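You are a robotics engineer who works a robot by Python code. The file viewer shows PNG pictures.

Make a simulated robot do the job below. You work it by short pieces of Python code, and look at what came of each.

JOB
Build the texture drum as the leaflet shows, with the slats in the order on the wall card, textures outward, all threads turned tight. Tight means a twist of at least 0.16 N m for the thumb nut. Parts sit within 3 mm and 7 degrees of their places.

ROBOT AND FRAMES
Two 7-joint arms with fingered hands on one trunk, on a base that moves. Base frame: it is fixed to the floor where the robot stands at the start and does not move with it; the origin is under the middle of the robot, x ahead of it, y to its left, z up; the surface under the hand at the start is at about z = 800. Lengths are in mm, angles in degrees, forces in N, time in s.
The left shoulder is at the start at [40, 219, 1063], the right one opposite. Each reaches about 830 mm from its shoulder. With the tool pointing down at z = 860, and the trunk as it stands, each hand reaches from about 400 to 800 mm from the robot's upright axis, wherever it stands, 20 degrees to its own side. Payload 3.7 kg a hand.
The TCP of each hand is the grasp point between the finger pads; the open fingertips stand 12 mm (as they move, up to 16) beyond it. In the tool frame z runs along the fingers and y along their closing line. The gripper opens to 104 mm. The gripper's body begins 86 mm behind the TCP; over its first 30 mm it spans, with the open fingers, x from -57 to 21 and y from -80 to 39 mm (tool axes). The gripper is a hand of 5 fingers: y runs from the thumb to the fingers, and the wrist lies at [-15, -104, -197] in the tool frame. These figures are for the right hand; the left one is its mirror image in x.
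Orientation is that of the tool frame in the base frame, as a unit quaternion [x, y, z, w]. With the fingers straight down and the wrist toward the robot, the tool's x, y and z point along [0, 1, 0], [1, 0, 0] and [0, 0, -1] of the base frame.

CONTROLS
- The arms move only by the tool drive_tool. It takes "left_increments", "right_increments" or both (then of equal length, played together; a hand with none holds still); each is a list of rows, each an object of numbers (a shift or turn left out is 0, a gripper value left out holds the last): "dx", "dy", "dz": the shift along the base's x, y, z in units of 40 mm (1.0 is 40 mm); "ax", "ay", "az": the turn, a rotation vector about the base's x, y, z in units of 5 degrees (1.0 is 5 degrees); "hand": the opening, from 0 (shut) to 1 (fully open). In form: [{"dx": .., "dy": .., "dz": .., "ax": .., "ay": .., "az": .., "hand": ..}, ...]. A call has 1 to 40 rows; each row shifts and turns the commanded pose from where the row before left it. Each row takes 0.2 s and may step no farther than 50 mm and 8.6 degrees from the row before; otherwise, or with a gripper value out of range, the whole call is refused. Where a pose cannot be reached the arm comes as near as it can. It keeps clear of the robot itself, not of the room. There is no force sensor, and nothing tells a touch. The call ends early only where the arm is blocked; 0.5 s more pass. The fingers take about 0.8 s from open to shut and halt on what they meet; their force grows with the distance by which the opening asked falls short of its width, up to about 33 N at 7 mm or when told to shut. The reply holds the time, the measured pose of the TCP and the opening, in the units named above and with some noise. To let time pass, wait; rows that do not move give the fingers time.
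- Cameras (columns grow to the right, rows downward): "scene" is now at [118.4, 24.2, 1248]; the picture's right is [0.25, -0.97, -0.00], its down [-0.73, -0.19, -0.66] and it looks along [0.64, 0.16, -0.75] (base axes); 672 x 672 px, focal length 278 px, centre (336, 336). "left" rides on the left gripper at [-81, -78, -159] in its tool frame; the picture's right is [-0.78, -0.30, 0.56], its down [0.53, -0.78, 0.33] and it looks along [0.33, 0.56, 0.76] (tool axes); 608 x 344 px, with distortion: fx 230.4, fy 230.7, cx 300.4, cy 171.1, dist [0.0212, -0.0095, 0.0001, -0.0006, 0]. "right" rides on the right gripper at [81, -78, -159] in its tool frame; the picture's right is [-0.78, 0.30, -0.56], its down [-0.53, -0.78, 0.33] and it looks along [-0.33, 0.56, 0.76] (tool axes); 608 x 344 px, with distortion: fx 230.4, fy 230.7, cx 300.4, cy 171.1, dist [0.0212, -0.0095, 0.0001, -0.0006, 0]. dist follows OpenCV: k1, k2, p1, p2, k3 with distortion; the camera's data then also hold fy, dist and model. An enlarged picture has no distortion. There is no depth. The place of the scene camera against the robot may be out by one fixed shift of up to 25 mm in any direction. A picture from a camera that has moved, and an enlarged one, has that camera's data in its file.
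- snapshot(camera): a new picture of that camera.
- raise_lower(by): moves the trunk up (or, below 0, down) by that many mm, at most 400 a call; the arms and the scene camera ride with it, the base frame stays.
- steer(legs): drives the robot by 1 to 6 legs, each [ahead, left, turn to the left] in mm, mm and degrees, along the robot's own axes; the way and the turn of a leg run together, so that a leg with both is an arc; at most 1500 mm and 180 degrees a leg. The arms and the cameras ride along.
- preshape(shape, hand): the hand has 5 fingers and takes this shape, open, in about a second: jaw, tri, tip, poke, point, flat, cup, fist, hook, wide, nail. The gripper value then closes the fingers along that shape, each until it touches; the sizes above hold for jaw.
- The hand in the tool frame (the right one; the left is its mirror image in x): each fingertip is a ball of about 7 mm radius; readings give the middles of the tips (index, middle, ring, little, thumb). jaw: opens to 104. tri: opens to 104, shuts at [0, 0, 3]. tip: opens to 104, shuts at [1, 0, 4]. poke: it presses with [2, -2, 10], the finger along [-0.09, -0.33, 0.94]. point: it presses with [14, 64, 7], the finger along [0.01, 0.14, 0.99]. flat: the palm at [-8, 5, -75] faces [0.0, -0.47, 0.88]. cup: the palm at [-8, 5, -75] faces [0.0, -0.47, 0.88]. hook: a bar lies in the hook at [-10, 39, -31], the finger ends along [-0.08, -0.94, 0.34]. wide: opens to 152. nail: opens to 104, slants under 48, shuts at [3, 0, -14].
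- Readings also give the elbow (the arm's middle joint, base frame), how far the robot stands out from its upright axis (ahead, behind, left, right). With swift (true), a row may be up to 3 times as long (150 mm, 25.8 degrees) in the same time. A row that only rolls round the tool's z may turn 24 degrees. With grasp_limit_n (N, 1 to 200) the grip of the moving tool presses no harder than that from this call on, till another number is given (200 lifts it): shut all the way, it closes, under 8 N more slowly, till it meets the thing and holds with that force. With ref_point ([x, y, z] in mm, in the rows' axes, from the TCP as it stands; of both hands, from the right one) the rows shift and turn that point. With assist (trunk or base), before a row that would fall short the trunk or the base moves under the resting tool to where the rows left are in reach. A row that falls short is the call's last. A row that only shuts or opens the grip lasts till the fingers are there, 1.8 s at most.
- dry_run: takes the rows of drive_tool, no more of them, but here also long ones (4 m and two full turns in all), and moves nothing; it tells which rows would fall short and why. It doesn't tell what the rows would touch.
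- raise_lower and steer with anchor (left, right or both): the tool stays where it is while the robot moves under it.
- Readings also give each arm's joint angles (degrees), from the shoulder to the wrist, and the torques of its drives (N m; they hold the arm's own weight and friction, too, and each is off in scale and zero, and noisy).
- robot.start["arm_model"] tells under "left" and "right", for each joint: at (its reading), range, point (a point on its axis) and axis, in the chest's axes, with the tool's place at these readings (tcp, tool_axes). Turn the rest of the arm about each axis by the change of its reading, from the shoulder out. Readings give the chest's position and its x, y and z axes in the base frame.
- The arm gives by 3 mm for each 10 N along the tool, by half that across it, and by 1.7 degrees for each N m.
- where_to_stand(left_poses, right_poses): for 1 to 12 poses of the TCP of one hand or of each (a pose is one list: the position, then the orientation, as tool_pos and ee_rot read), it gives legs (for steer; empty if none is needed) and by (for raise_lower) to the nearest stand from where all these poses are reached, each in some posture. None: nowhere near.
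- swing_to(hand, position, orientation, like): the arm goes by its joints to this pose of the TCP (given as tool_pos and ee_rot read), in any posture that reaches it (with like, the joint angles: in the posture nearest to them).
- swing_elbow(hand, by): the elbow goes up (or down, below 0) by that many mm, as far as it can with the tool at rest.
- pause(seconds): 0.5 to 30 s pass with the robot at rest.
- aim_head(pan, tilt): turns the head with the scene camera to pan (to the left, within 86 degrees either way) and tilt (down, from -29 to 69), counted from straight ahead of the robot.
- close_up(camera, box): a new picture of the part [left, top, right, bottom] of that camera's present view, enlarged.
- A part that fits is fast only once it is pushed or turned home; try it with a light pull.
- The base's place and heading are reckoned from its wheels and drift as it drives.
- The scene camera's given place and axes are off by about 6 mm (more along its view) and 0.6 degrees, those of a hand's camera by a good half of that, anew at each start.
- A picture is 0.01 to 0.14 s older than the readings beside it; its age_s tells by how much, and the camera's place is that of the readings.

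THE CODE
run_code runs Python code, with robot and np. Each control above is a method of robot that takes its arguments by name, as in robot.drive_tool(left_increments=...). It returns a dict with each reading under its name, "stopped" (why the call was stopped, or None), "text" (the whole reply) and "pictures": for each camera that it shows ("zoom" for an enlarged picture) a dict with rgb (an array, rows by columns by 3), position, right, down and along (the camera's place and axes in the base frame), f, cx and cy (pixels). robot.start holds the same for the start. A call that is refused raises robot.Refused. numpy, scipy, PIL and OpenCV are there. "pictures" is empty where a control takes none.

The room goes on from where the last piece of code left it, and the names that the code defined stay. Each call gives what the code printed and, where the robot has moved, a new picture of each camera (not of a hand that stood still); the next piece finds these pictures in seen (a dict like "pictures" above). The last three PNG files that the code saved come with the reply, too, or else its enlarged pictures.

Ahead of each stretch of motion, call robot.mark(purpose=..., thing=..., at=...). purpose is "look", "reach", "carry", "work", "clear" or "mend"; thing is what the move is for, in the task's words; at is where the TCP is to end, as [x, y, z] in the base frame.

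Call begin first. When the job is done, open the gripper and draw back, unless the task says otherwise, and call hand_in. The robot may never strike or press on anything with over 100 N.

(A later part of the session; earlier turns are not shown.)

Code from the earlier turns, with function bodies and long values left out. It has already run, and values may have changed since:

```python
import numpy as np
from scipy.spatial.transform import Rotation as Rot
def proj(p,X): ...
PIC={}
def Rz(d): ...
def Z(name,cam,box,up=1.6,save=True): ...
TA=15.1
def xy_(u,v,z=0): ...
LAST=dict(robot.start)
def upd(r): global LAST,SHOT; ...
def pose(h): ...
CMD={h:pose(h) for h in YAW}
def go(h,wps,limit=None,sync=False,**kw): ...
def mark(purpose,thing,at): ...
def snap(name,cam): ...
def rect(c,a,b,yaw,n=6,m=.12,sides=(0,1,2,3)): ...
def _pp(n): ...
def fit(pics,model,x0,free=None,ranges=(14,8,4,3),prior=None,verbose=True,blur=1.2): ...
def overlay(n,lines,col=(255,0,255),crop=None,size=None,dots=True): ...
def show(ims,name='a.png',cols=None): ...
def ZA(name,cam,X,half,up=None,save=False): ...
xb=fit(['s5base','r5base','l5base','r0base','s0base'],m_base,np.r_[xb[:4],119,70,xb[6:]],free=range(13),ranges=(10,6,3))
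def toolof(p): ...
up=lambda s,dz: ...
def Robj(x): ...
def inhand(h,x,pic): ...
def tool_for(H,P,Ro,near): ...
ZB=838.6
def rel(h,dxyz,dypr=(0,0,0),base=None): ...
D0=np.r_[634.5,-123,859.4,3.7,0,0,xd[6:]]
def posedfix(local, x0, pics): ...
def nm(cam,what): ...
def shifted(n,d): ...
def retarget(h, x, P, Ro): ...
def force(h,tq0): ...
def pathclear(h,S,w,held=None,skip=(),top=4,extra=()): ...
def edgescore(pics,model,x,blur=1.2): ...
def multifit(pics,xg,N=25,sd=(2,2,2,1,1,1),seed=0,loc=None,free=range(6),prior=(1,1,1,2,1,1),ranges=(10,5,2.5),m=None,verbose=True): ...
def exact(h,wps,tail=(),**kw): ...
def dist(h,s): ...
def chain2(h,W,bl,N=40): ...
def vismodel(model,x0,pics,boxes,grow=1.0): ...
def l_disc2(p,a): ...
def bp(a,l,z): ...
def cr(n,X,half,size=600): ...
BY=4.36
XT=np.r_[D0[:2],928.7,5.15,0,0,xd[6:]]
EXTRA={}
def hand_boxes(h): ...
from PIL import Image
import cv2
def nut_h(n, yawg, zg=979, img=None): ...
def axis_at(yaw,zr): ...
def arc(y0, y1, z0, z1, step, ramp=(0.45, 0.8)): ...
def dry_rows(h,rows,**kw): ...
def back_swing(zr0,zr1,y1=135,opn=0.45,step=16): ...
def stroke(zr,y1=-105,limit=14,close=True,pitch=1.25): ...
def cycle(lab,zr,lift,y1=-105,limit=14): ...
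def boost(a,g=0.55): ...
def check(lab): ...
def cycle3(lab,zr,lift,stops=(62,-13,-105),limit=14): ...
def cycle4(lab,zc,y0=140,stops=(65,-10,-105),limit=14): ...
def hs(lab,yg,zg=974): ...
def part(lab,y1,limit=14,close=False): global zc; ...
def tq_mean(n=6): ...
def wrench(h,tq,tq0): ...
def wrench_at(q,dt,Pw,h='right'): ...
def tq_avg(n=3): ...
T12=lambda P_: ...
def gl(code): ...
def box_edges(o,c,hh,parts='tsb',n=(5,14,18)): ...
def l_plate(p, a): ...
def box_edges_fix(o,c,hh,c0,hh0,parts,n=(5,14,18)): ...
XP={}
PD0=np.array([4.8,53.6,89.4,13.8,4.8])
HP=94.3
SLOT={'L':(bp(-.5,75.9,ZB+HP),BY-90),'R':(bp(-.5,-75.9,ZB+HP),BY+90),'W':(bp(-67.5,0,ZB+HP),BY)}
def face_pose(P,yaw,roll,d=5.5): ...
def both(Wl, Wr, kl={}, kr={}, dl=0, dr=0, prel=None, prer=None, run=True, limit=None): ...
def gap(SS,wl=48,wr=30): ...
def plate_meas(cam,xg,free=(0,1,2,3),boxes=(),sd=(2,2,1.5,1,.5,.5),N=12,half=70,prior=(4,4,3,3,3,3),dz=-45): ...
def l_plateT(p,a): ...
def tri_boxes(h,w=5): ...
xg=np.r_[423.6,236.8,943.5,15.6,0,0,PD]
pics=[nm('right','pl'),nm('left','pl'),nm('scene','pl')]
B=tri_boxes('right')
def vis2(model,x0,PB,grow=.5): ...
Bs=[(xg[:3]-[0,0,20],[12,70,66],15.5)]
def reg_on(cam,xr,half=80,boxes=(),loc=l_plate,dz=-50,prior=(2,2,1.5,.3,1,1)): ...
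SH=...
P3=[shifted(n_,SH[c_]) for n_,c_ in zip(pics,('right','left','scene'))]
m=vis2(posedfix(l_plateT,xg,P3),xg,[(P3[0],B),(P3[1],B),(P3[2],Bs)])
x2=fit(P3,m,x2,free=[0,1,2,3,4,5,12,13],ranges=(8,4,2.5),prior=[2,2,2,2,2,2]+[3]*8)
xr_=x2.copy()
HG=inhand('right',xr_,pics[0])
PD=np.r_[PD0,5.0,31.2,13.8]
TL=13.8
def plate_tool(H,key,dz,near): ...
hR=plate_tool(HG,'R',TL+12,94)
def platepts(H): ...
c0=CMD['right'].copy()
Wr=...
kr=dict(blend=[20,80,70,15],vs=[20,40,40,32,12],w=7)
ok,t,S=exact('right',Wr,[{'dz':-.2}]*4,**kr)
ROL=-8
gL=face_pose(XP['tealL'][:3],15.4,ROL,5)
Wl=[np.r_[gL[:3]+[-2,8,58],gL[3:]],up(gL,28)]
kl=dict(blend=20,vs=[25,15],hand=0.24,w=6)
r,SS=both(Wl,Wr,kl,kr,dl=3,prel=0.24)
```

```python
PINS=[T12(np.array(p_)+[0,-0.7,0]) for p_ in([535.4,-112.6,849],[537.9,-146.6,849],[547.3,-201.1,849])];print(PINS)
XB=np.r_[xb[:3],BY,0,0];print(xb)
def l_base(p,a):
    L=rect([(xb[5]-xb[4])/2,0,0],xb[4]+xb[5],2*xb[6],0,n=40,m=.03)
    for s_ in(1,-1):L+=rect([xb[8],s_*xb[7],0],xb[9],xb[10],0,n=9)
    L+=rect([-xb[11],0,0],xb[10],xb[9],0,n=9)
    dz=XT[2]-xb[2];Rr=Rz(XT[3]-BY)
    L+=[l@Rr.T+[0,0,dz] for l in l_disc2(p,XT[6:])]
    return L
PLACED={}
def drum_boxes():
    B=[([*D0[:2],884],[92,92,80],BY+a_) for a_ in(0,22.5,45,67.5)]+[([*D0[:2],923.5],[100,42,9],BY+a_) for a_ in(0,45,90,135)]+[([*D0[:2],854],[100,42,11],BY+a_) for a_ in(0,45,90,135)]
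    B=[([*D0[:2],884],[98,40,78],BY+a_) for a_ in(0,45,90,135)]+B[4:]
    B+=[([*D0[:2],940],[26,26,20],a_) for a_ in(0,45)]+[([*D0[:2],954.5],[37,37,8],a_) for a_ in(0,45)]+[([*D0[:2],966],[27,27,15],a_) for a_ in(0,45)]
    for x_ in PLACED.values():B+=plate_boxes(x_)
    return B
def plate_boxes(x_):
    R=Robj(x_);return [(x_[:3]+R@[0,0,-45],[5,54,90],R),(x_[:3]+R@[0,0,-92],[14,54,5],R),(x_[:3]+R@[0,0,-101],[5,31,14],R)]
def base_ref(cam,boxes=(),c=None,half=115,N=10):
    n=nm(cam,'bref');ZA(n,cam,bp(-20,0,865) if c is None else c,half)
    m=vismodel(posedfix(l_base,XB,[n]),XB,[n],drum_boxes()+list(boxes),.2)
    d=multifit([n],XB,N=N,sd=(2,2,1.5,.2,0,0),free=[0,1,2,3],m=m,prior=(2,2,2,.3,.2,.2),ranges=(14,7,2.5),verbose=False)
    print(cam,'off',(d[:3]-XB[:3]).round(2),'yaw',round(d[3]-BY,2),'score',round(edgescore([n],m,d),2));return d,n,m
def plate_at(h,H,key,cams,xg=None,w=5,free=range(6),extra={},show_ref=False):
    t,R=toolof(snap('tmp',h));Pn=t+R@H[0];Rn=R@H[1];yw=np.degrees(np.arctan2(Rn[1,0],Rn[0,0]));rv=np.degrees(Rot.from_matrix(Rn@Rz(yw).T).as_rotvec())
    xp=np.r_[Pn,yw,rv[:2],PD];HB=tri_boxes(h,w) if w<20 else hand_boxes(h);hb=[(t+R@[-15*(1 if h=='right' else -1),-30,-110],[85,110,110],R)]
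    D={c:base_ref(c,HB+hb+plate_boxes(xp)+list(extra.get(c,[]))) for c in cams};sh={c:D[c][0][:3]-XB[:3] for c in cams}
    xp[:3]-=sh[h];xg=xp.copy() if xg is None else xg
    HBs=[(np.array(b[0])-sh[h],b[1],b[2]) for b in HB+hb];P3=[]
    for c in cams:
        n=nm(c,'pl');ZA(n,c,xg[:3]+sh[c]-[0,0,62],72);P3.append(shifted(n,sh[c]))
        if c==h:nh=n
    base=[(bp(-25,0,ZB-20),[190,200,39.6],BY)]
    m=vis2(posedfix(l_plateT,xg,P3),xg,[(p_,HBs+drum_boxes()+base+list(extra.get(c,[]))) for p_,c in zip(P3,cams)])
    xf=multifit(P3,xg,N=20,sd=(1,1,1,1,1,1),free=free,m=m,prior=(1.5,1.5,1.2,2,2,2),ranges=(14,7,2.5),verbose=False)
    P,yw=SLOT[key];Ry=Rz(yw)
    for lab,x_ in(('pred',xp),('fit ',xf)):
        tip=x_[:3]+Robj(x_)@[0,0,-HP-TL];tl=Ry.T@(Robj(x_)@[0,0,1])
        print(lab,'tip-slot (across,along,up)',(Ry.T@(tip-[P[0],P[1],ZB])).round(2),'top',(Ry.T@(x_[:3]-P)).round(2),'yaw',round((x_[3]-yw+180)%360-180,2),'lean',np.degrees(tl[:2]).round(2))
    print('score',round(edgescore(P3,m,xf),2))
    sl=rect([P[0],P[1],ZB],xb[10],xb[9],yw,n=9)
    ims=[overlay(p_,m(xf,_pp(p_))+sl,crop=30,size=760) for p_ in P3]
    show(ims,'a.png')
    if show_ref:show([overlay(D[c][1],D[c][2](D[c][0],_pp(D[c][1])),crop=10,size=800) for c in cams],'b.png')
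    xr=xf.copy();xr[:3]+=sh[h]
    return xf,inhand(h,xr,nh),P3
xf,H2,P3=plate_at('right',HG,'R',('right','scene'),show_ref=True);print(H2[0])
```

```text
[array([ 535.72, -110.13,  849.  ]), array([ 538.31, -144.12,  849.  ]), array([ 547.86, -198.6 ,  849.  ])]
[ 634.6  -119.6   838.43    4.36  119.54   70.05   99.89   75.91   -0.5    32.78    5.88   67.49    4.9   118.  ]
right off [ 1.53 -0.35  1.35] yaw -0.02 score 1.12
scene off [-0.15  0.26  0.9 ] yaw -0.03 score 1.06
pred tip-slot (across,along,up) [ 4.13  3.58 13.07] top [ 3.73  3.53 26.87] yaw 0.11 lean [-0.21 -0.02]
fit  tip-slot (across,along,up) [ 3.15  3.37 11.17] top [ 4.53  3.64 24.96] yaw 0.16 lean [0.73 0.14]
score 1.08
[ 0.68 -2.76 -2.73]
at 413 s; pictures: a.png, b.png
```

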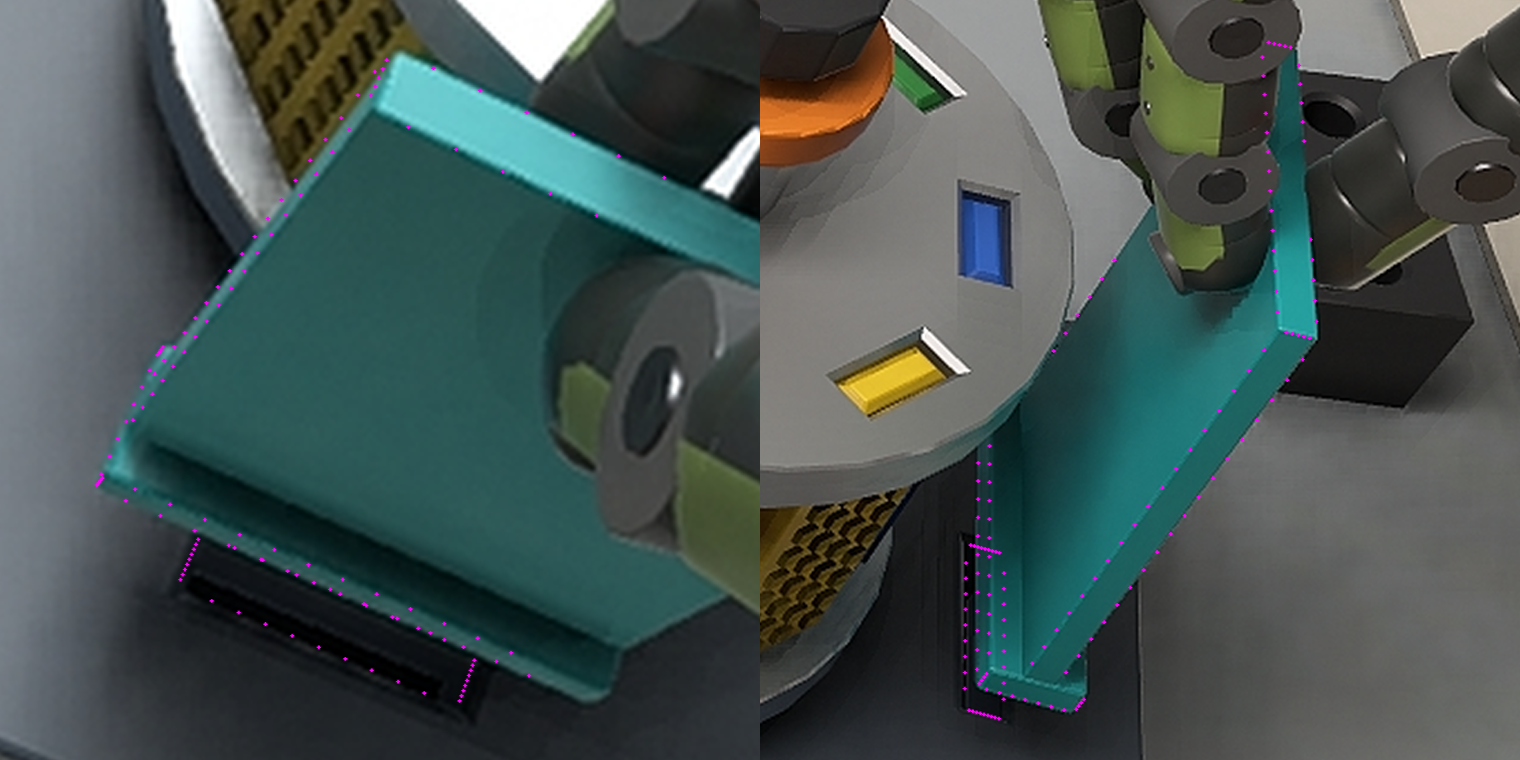

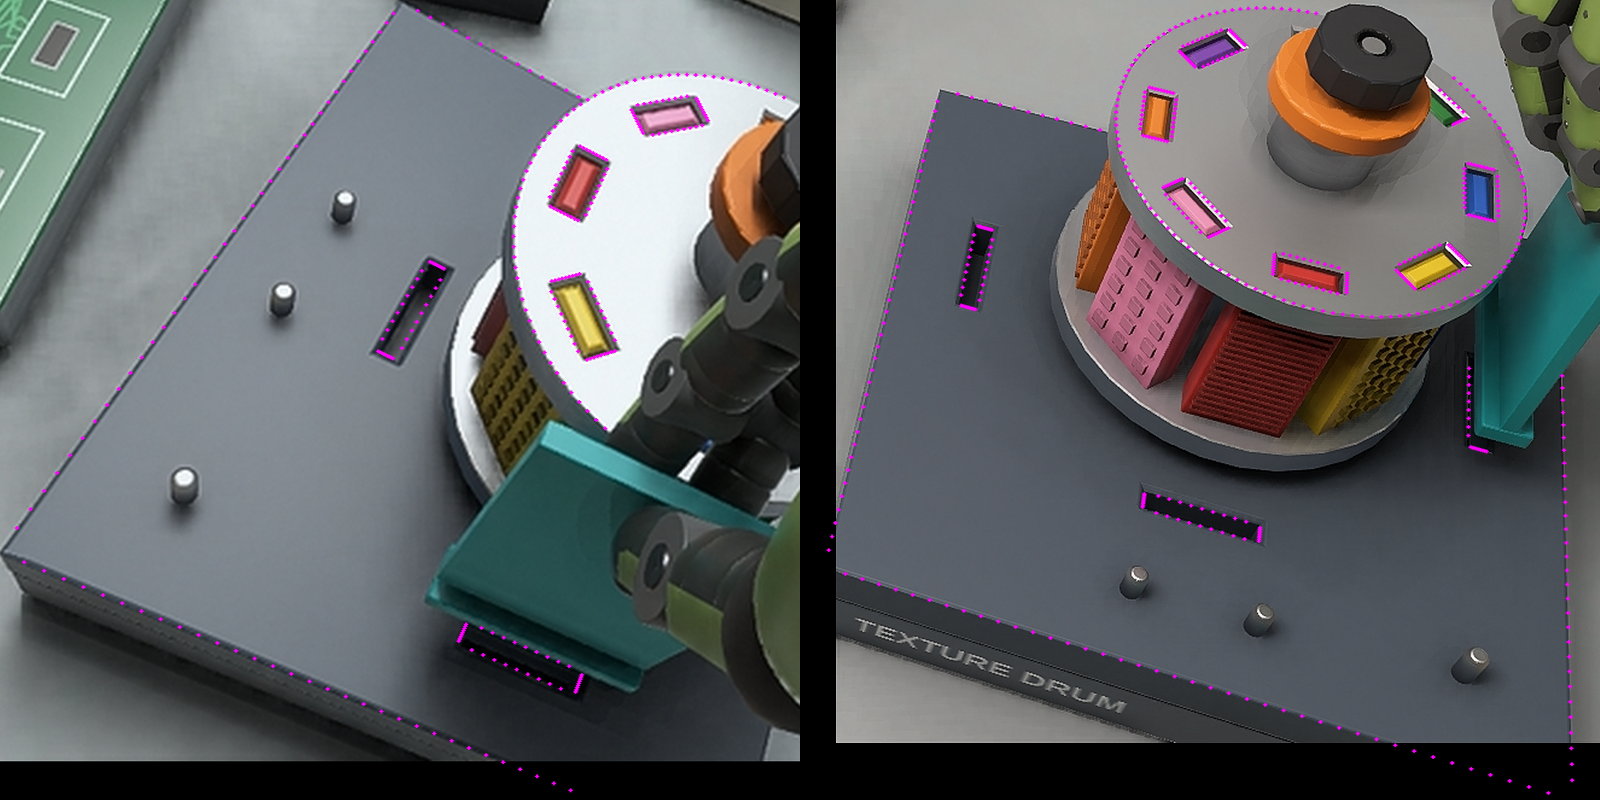

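```python
dR,nR,_m=base_ref('right',tri_boxes('right')+plate_boxes(xf));dS,nS,_m=base_ref('scene',tri_boxes('right')+plate_boxes(xf))
shR=dR[:3]-XB[:3];shS=dS[:3]-XB[:3]
ims=[]
def ortho_patch(p,c,yaw,ha,hl,z,sc=14):
    a=np.arange(-ha,ha,1/sc);l=np.arange(-hl,hl,1/sc);A,Lg=np.meshgrid(a,l,indexing='ij')
    Pw=np.array([c[0],c[1],z])+np.stack([-A,-Lg,0*A],-1).reshape(-1,3)@Rz(yaw).T
    q=proj(p,Pw).reshape(len(a),len(l),2).astype(np.float32);return cv2.remap(p['rgb'],q[...,0],q[...,1],cv2.INTER_CUBIC)
for key in('R','W','L'):
    P,yw=SLOT[key]
    for c,sh_ in(('right',shR),('scene',shS)):
        n=nm(c,'slot');ZA(n,c,np.r_[P[:2],ZB]+sh_,30);p=_pp(shifted(n,sh_))
        im=ortho_patch(p,P,yw,12,25,xb[2]);im=np.clip(im.astype(float)*2.4,0,255).astype(np.uint8)
        cv2.line(im,(350,0),(350,336),(255,0,255),1);cv2.line(im,(0,168),(700,168),(255,0,255),1);ims.append(im)
show(ims,'a.png',2)
```

```text
right off [ 1.51 -0.2   1.16] yaw -0.05 score 1.04
scene off [-0.16  0.26  0.91] yaw -0.03 score 1.06
at 413 s; pictures: a.png
```

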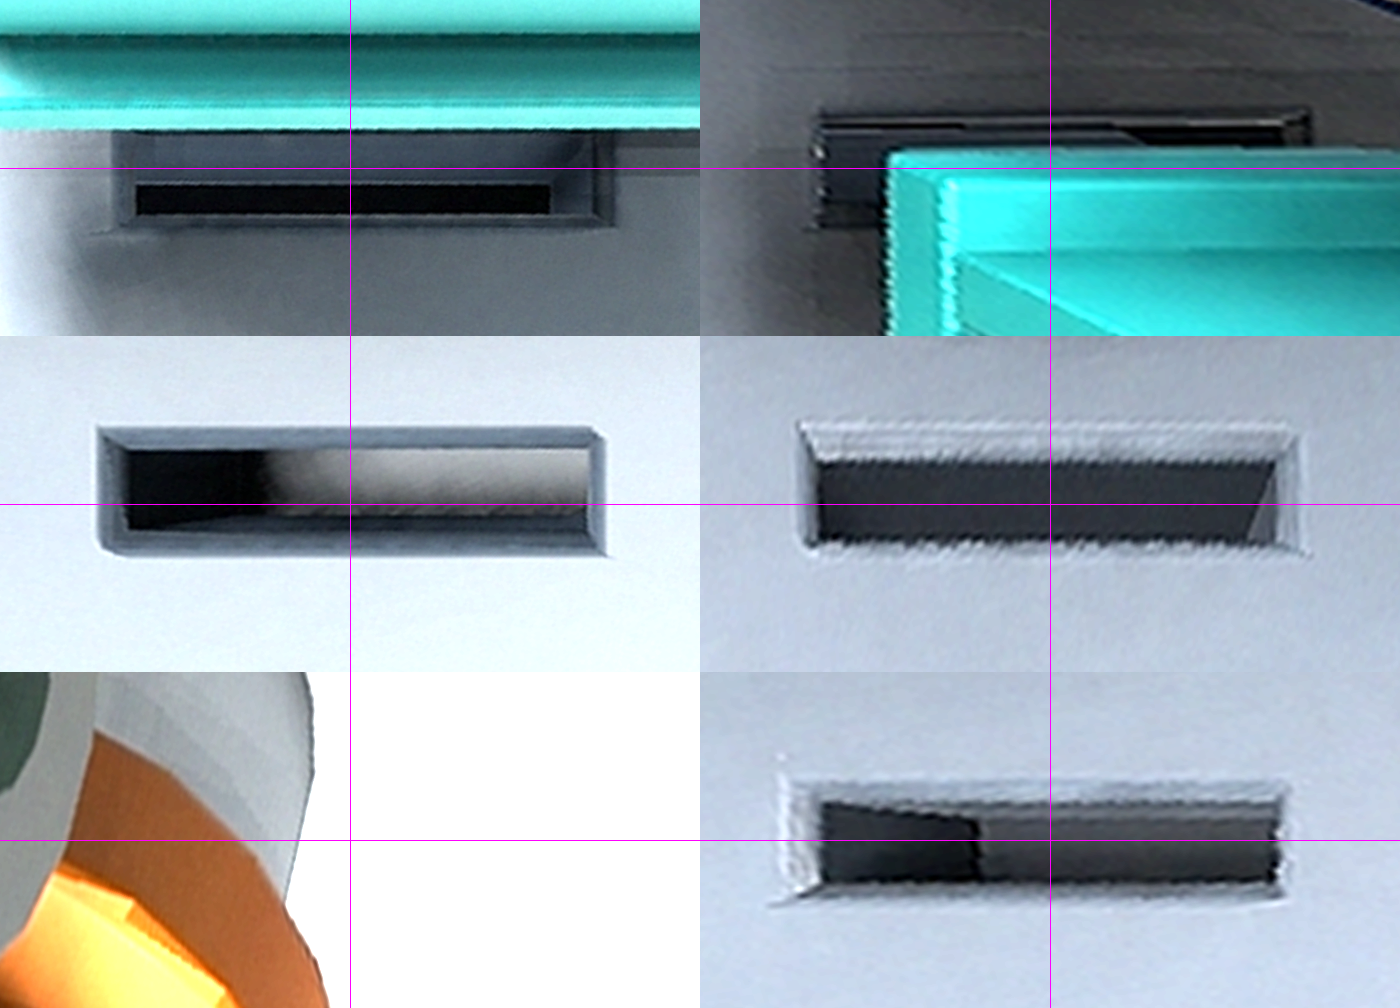

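```python
SLOT={'L':(bp(.45,75.9,ZB+HP),BY-90),'R':(bp(.4,-75.8,ZB+HP),BY+90),'W':(bp(-66.5,-.1,ZB+HP),BY)}
def plate_target(h,x_,key,dz,gain=1.):
    P,yw=SLOT[key];x_=x_.copy();tip=x_[:3]+Robj(x_)@[0,0,-HP-TL]
    x_[4:6]*=gain;x_[3]=yw+((x_[3]-yw+180)%360-180)*gain;x_[:3]=tip-Robj(x_)@[0,0,-HP-TL]
    return retarget(h,x_,P+[0,0,dz],Rz(yw))
s=plate_target('right',xf,'R',TL+3.2,.7);print(s,s-CMD['right'])
ok,t,S=exact('right',[s],[{'dz':-.15}]*4,v=5);print(ok,t)
mark('carry','teal guard',s)
r=go('right',[s],v=5)
xf,H3,P3=plate_at('right',H2,'R',('right','scene'));print(H3[0])
```

```text
[ 644.34 -195.36  946.05   94.02    1.57   12.22] [ 4.74 -3.64 -7.97 -0.12  0.51  0.1 ]
True every row is in reach
right true [ 644.25 -193.31  948.49   94.26    1.17   12.16] err [-0.09  2.05  2.44  0.24 -0.4  -0.06] w 0.6 q [ 75.  43. -75.  69. 117. -81. -60.] elb [ 452. -445. 1143.] t 413.5
right off [ 2.78 -0.38  0.3 ] yaw 0.02 score 1.13
scene off [-0.26  0.3   0.91] yaw -0.06 score 1.05
pred tip-slot (across,along,up) [-2.24 -1.01  4.26] top [-0.66 -0.78 18.05] yaw 0.18 lean [0.84 0.12]
fit  tip-slot (across,along,up) [-1.65 -1.06  2.25] top [-0.23 -1.19 16.04] yaw 0.1 lean [ 0.76 -0.07]
score 1.07
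[-0.15 -2.37 -0.85]
at 414 s; pictures: scene, right, a.png
```

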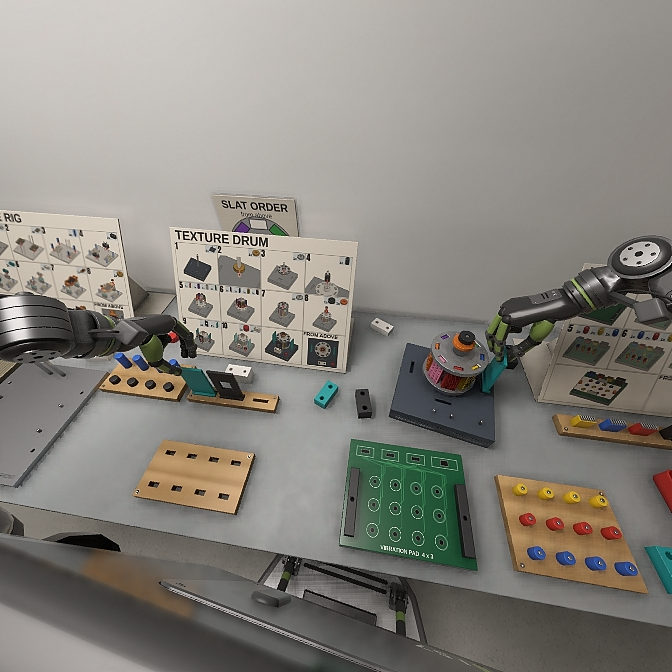

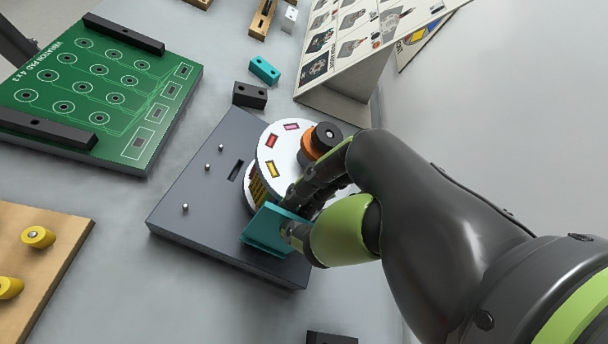

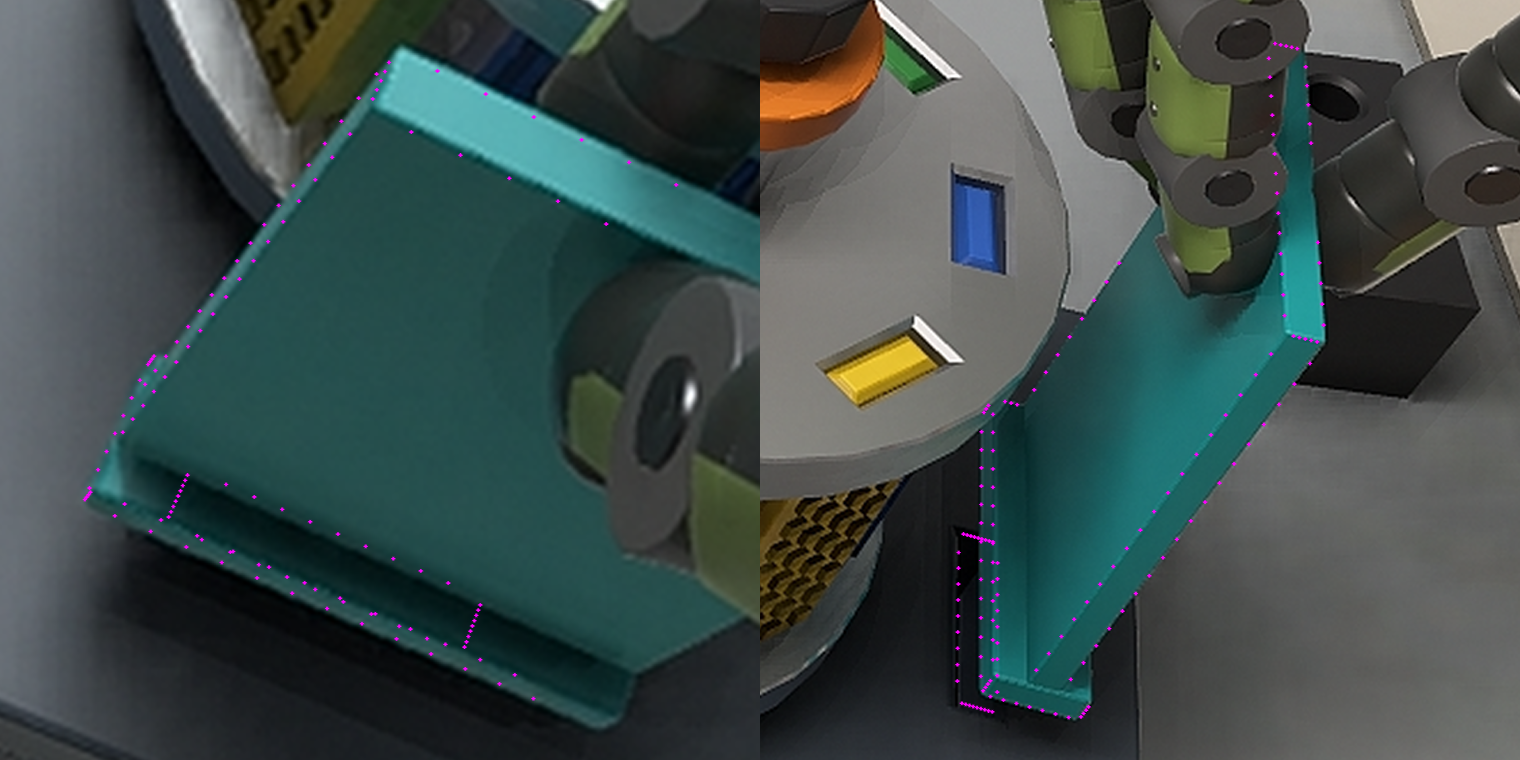

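```python
def slot_vec(key,a,l,z): return Rz(SLOT[key][1])@np.array([a,l,z],float)
TQ0=np.array(LAST['right_joint torques'])
W=[rel('right',slot_vec('R',1.7,1.0,-0.7)),rel('right',slot_vec('R',1.7,1.0,-8))]
mark('work','teal guard',W[-1])
r=go('right',W,v=3,blend=0.5)
print('F',force('right',TQ0),LAST['right_fingertips'])
xf,H4,P3=plate_at('right',H2,'R',('right','scene'));print(H4[0])
```

```text
right true [ 643.68 -190.99  941.25   94.19    1.71   12.31] err [0.47 2.76 3.2  0.17 0.14 0.09] w 0.6 q [ 74.  43. -75.  68. 117. -80. -61.] elb [ 448. -444. 1138.] t 414.6
F [-0.18  0.34 -0.09] [[8.1, 6.3, 3.6], [-8.8, 6.2, 4.0], [-26.4, -3.7, -64.6], [-37.1, -5.4, -70.3], [-0.8, -9.5, 3.2]]
right off [3.51 0.46 1.17] yaw 0.01 score 1.12
scene off [-0.2   0.26  0.74] yaw -0.02 score 1.06
pred tip-slot (across,along,up) [ 0.33  0.45 -3.89] top [0.89 0.4  9.91] yaw 0.11 lean [ 0.3  -0.03]
fit  tip-slot (across,along,up) [-0.06  0.13 -5.56] top [ 1.63 -0.07  8.22] yaw 0.11 lean [ 0.9  -0.11]
score 1.06
[-0.14 -2.07 -1.17]
at 415 s; pictures: scene, right, a.png
```

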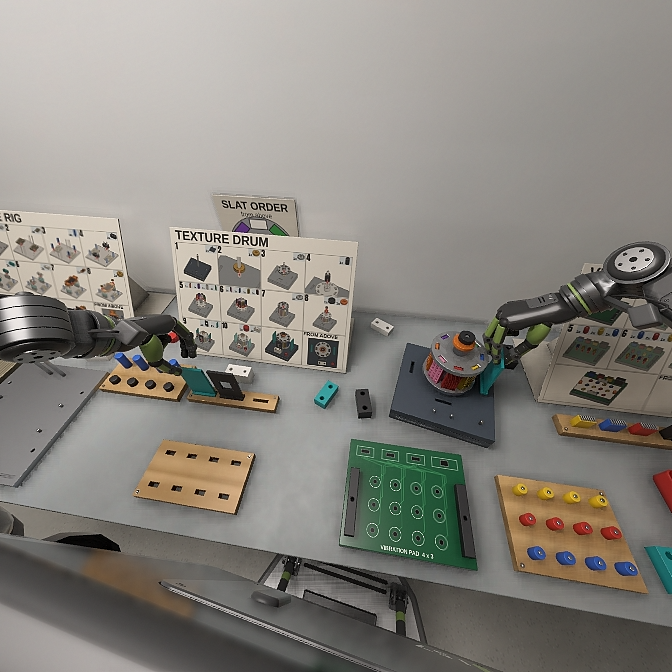

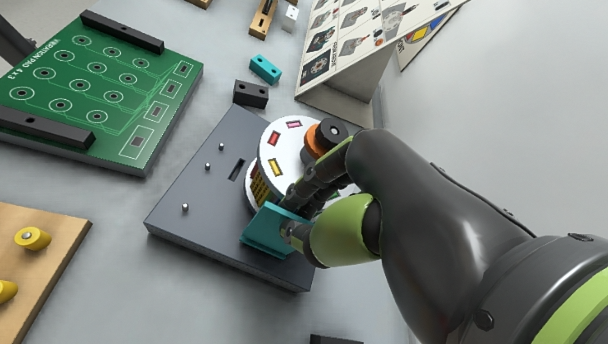

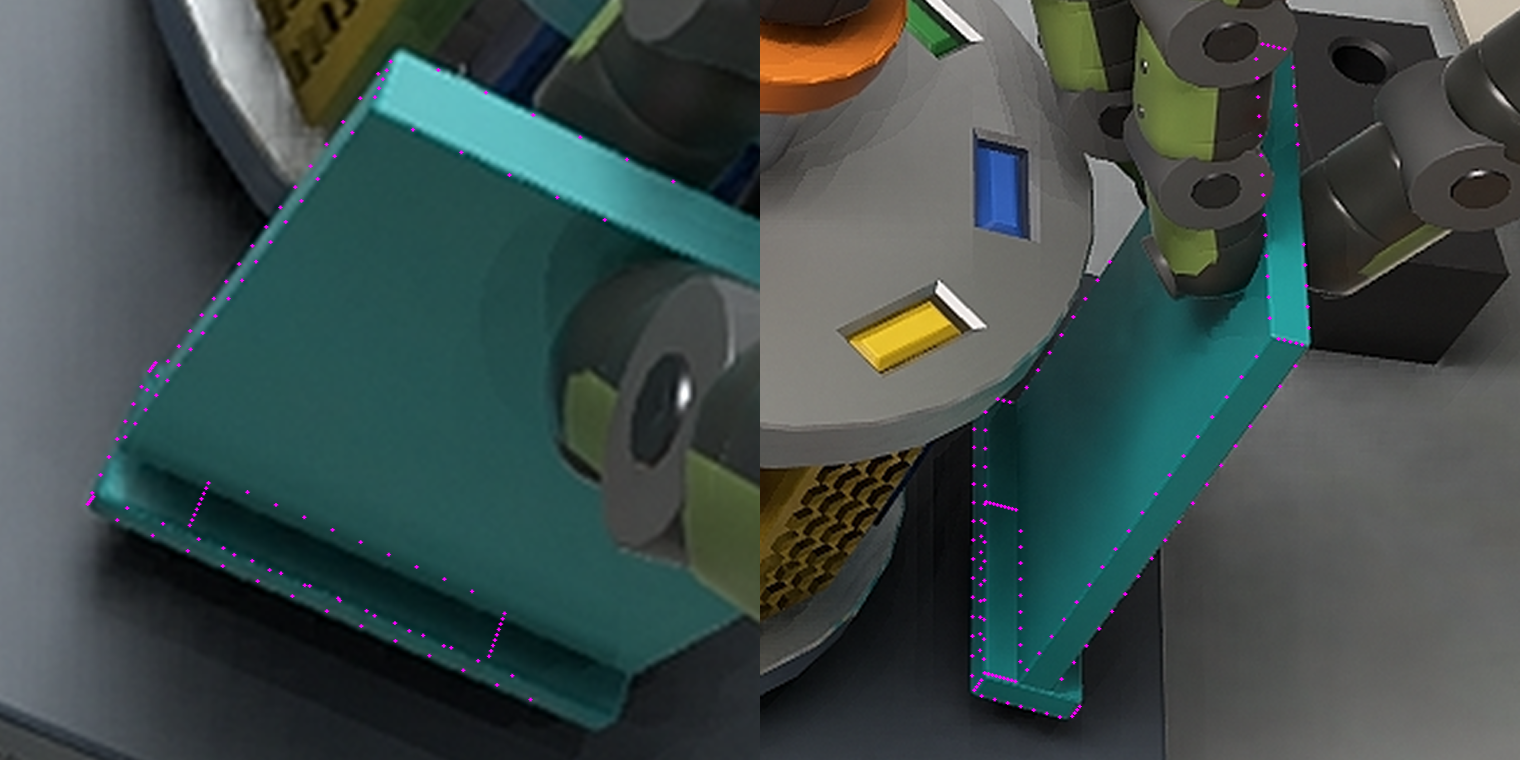

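```python
W=[rel('right',slot_vec('R',-1.2,0,-5)),rel('right',slot_vec('R',-1.3,0,-12))]
mark('work','teal guard',W[-1])
r=go('right',W,v=3,blend=0.5)
print('F',force('right',TQ0),LAST['right_fingertips'])
xf,H4,P3=plate_at('right',H2,'R',('right','scene'));print(H4[0])
```

```text
right true [ 644.24 -191.26  932.53   94.11    2.16   12.03] err [ 0.93  3.78  6.48  0.09  0.59 -0.18] w 0.0 q [ 73.  43. -76.  67. 118. -79. -62.] elb [ 449. -441. 1134.] t 416.1
F [ 0.7  -0.6   7.09] [[8.6, 5.0, 4.3], [-8.4, 4.7, 4.4], [-26.4, -3.7, -64.6], [-37.1, -5.4, -70.3], [0.1, -10.3, 3.0]]
right off [ 2.66  0.84 -0.06] yaw -0.02 score 1.13
scene off [-0.59  0.27  1.69] yaw -0.11 score 1.03
pred tip-slot (across,along,up) [  0.4   -1.41 -11.4 ] top [ 0.12 -0.94  2.4 ] yaw 0.03 lean [-0.15  0.25]
fit  tip-slot (across,along,up) [ -0.27  -0.7  -12.98] top [ 0.11 -1.31  0.82] yaw -1.18 lean [ 0.2  -0.32]
score 1.07
[-0.01 -2.83 -1.26]
at 416 s; pictures: scene, right, a.png
```

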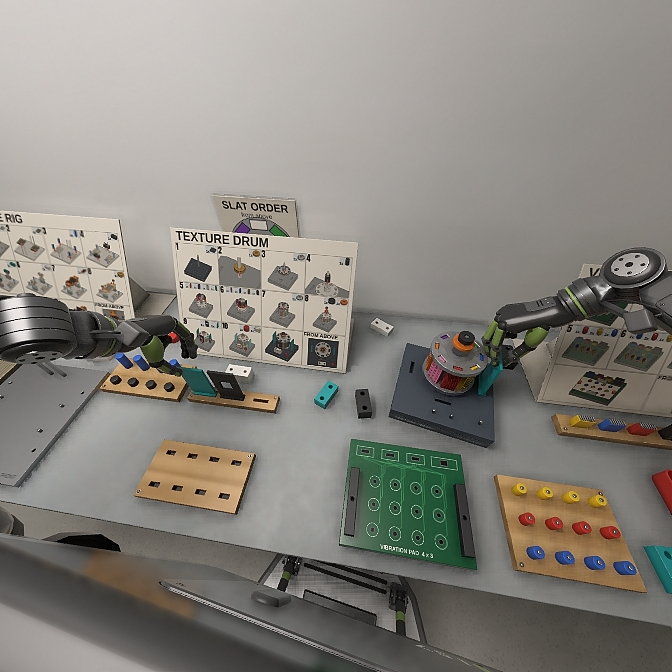

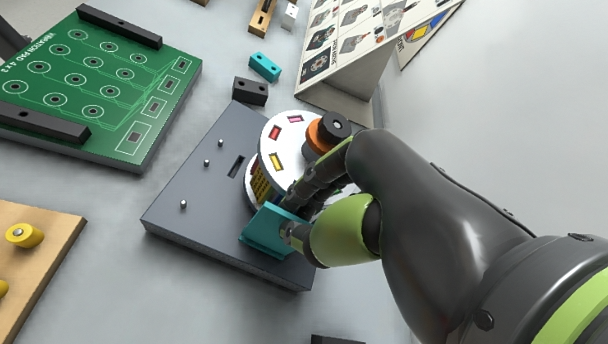

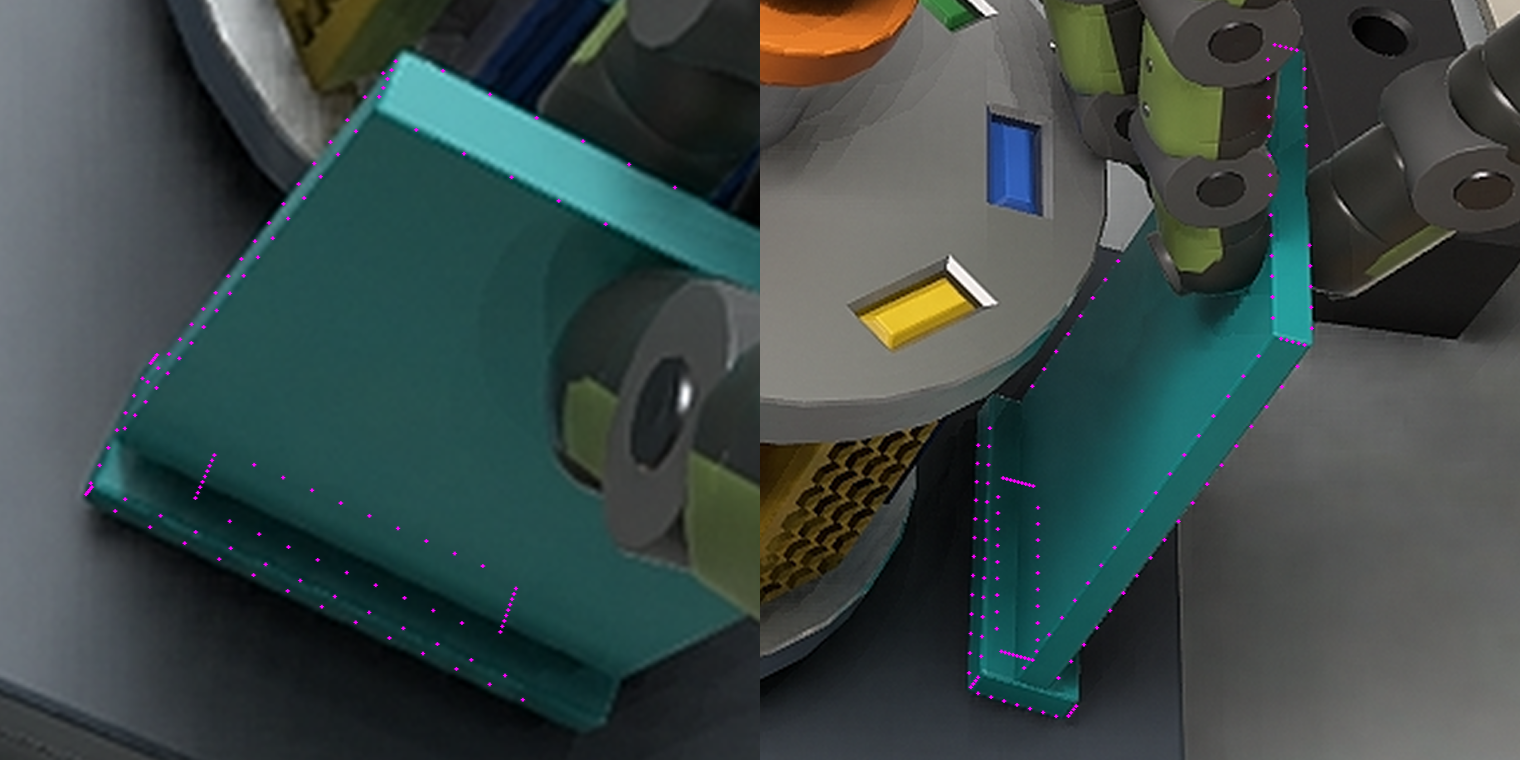

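```python
def foot_pic(key,cam='scene',half=22,end=+1):
    P,yw=SLOT[key];c=np.r_[P[:2],ZB+3]+(Rz(BY)@[-24,0,0] if key!='W' else Rz(BY)@[-4,24*end,0]);n=nm(cam,'foot');ZA(n,cam,c,half);return cr(n,c,half,600)
f0=foot_pic('R');x_before=xf.copy()
s=rel('right',slot_vec('R',-0.2,0.4,-3.5))
r=go('right',[s],v=2,limit=18,hand=0.)
print('F',force('right',TQ0),LAST['right_fingertips'])
xf,H4,P3=plate_at('right',H4,'R',('right','scene'));print(H4[0])
f1=foot_pic('R');show([boost(f0,.6),boost(f1,.6)],'b.png')
```

```text
right true [ 642.29 -191.93  931.97   94.01    2.33   11.93] err [-0.64  3.34  9.42 -0.01  0.75 -0.29] w 0.0 q [ 73.  43. -76.  67. 118. -79. -63.] elb [ 451. -444. 1133.] t 416.8
F [ 1.92 -1.38 12.1 ] [[9.4, 4.7, 4.6], [-8.2, 4.0, 2.9], [-26.4, -3.7, -64.6], [-37.1, -5.4, -70.3], [0.1, -10.3, 3.0]]
right off [ 0.53 -0.38  0.49] yaw -0.04 score 1.12
scene off [0.02 0.38 0.51] yaw 0.0 score 0.96
pred tip-slot (across,along,up) [  0.57  -1.12 -14.1 ] top [ 0.64 -1.52 -0.3 ] yaw -1.29 lean [ 0.03 -0.22]
fit  tip-slot (across,along,up) [ -0.13  -0.66 -13.11] top [-0.15 -1.22  0.69] yaw 0.03 lean [-0.01 -0.3 ]
score 1.01
[ 0.49 -3.57 -2.2 ]
at 417 s; pictures: scene, a.png, b.png
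```

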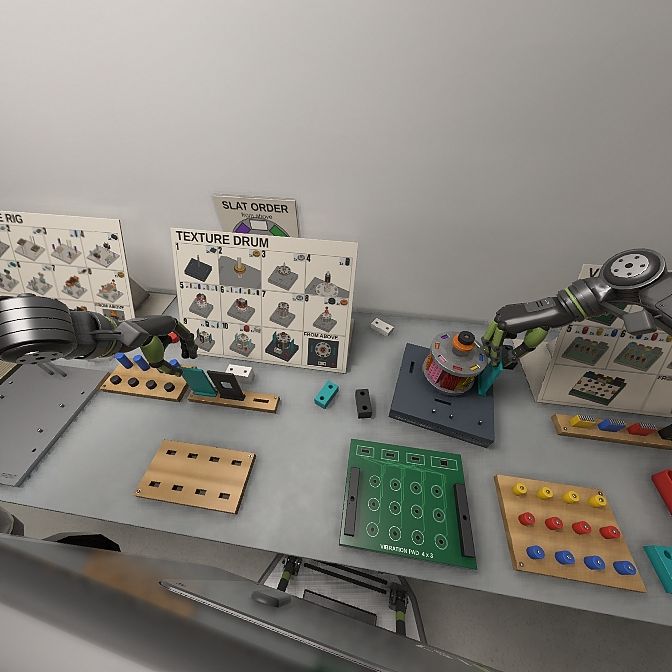

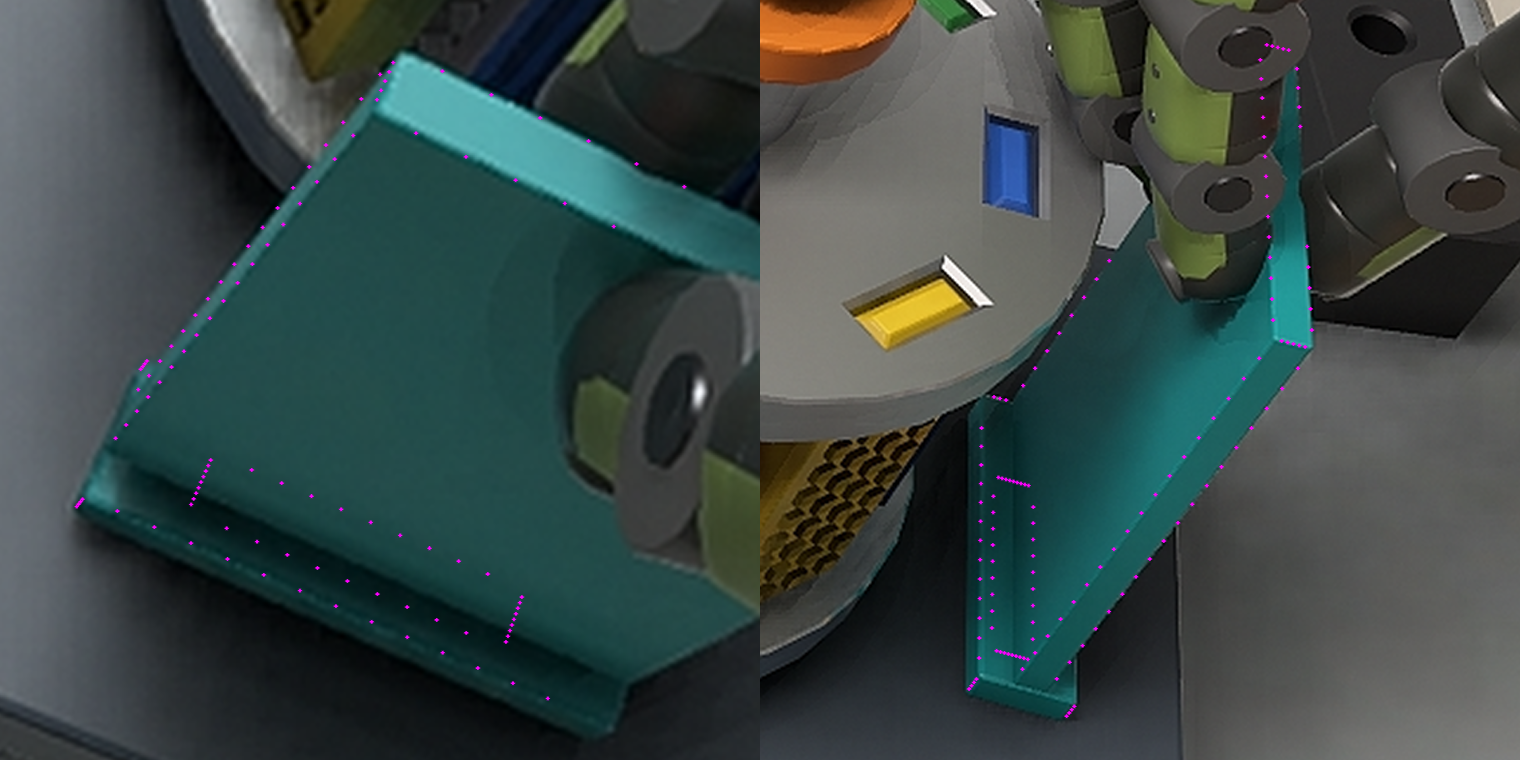

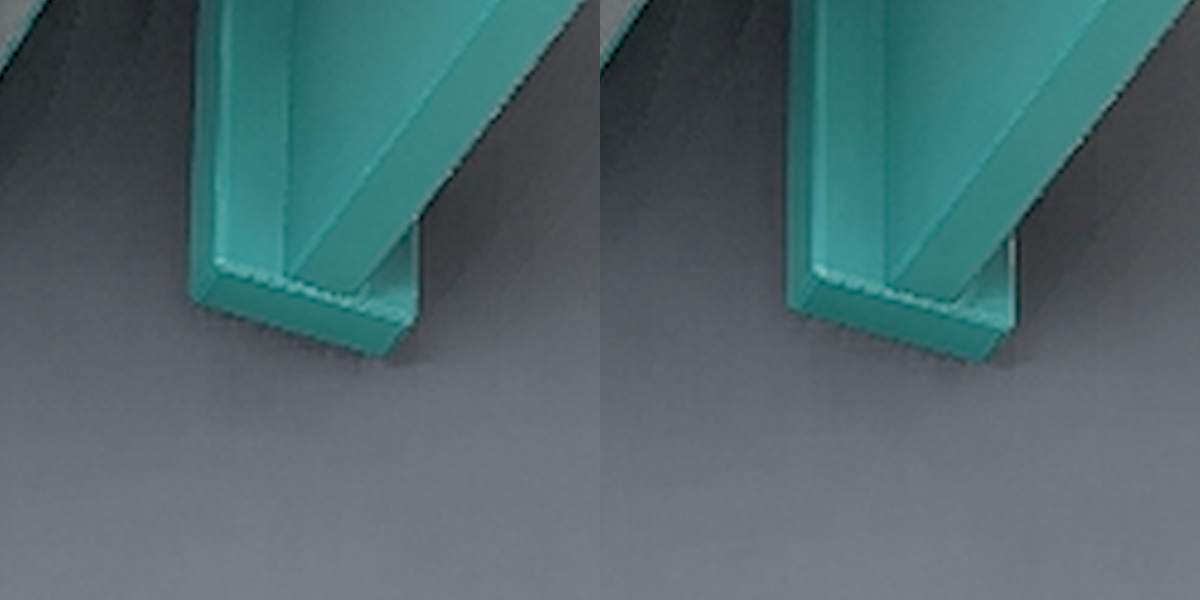

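```python
s=rel('right',slot_vec('R',0.3,-0.3,8.6))
r=go('right',[s],v=3)
print('F',force('right',TQ0),LAST['right_fingertips'])
xf,H5,P3=plate_at('right',H4,'R',('right','scene'));print(H5[0])
f2=foot_pic('R');show([boost(f1,.6),boost(f2,.6)],'b.png')
```

```text
right true [ 643.62 -191.69  934.11   94.21    1.77   12.35] err [0.42 3.26 2.96 0.19 0.2  0.13] w 0.0 q [ 73.  43. -76.  68. 118. -79. -62.] elb [ 451. -445. 1136.] t 417.7
F [1.75 0.09 1.42] [[8.5, 4.6, 3.6], [-7.6, 5.2, 3.3], [-26.4, -3.7, -64.6], [-37.1, -5.4, -70.3], [0.6, -8.7, 2.9]]
right off [2.21 0.21 1.71] yaw -0.05 score 1.12
scene off [0.19 0.47 0.3 ] yaw 0.08 score 0.96
pred tip-slot (across,along,up) [ -1.47   0.49 -12.14] top [-0.45 -0.87  1.64] yaw 0.25 lean [ 0.54 -0.72]
fit  tip-slot (across,along,up) [ -0.65  -0.02 -12.  ] top [-0.28 -0.82  1.8 ] yaw 1.61 lean [ 0.19 -0.42]
score 1.06
[ 0.58 -3.4  -2.34]
at 418 s; pictures: scene, a.png, b.png
```

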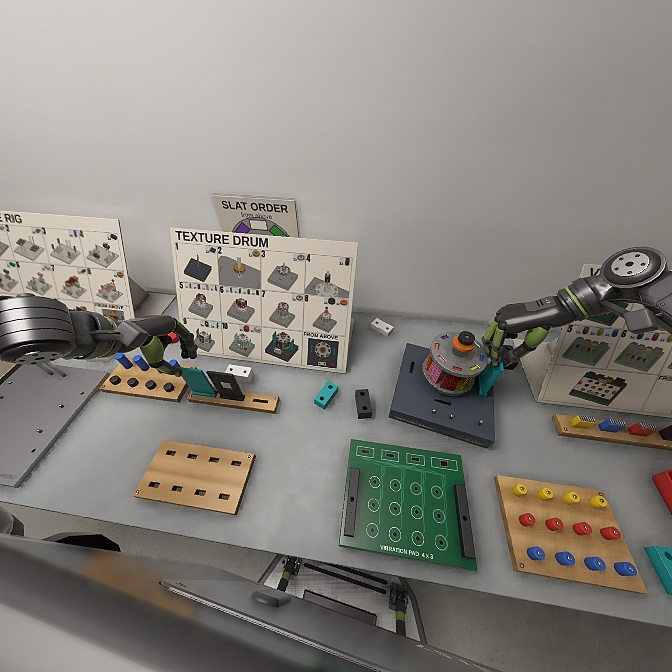

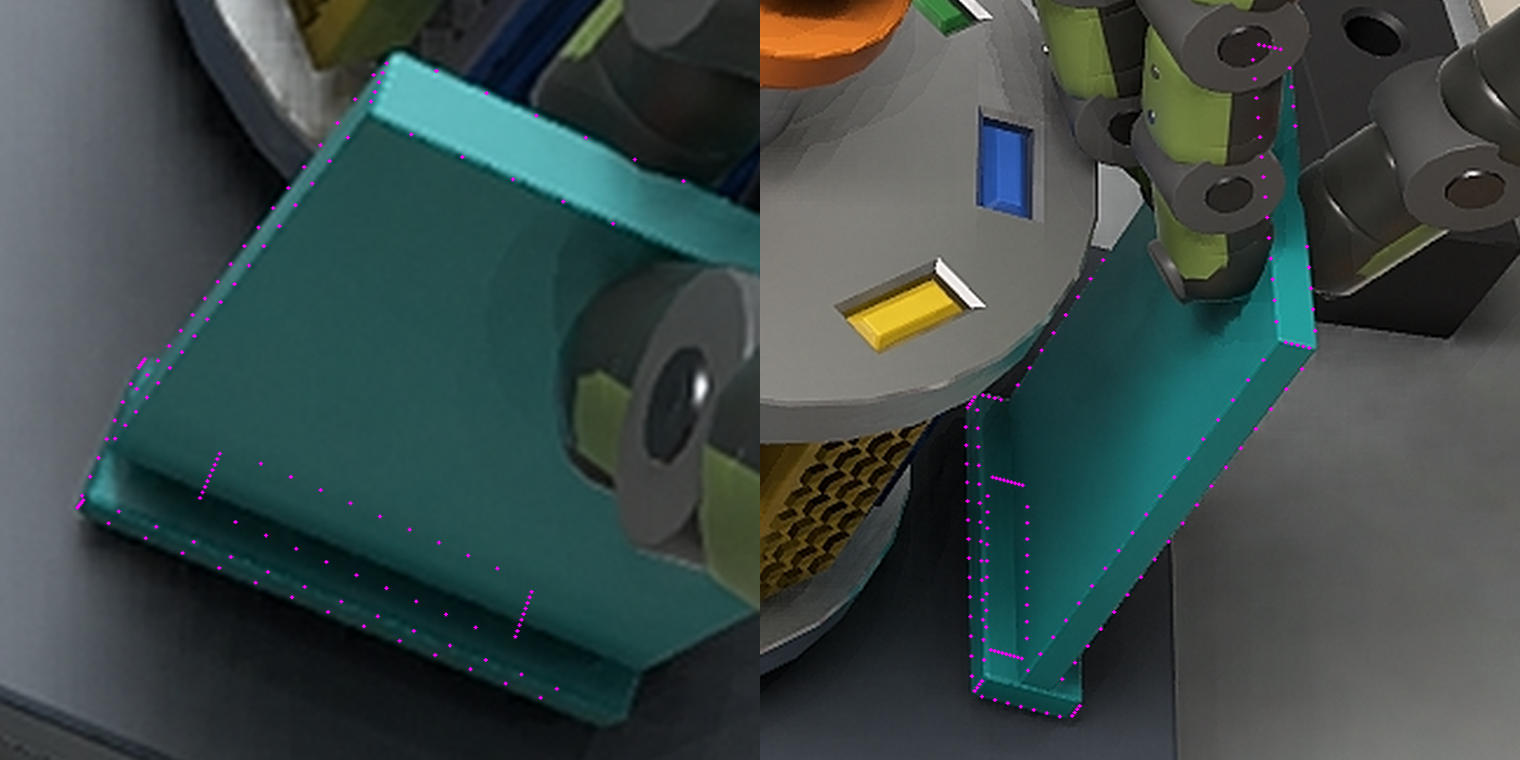

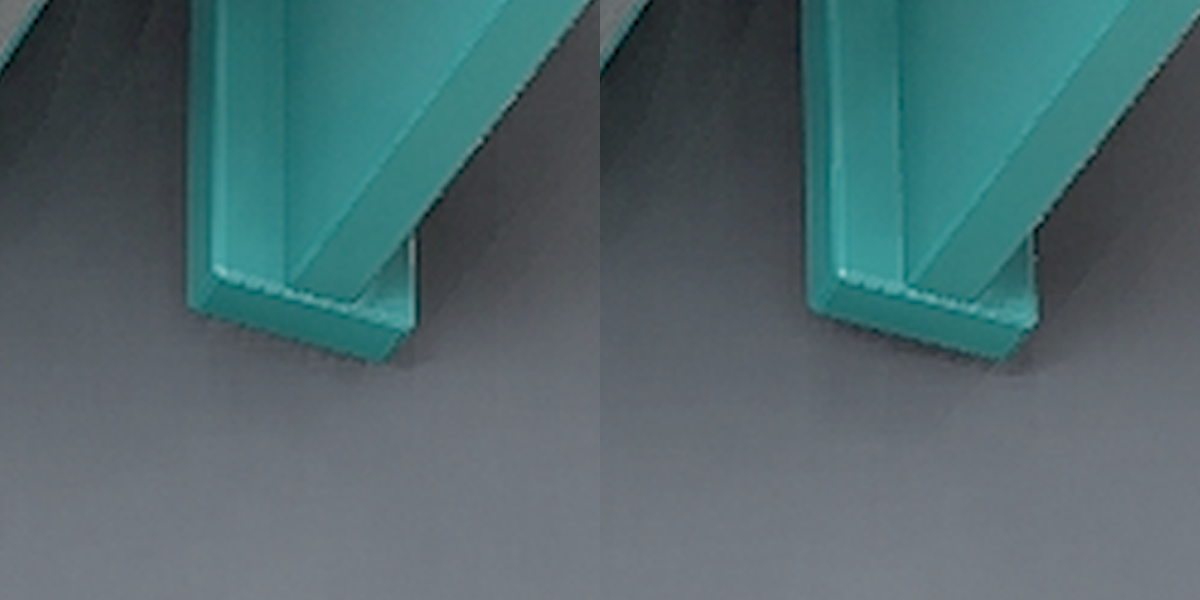

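```python
def Zs(name,box): return Z(name,'scene',box,up=1.6,save=False)
Zs('lf_a',[180,310,270,375]);Zs('lf_b',[170,225,370,375])
pL=snap('tmp','left');Z('lf_c','left',[270,20,450,150],up=2.4,save=False)
Image.fromarray(PIC['lf_a']['rgb']).save('a.png');Image.fromarray(PIC['lf_b']['rgb']).save('b.png');Image.fromarray(PIC['lf_c']['rgb']).save('c.png')
```

```text
at 418 s; pictures: a.png, b.png, c.png
```

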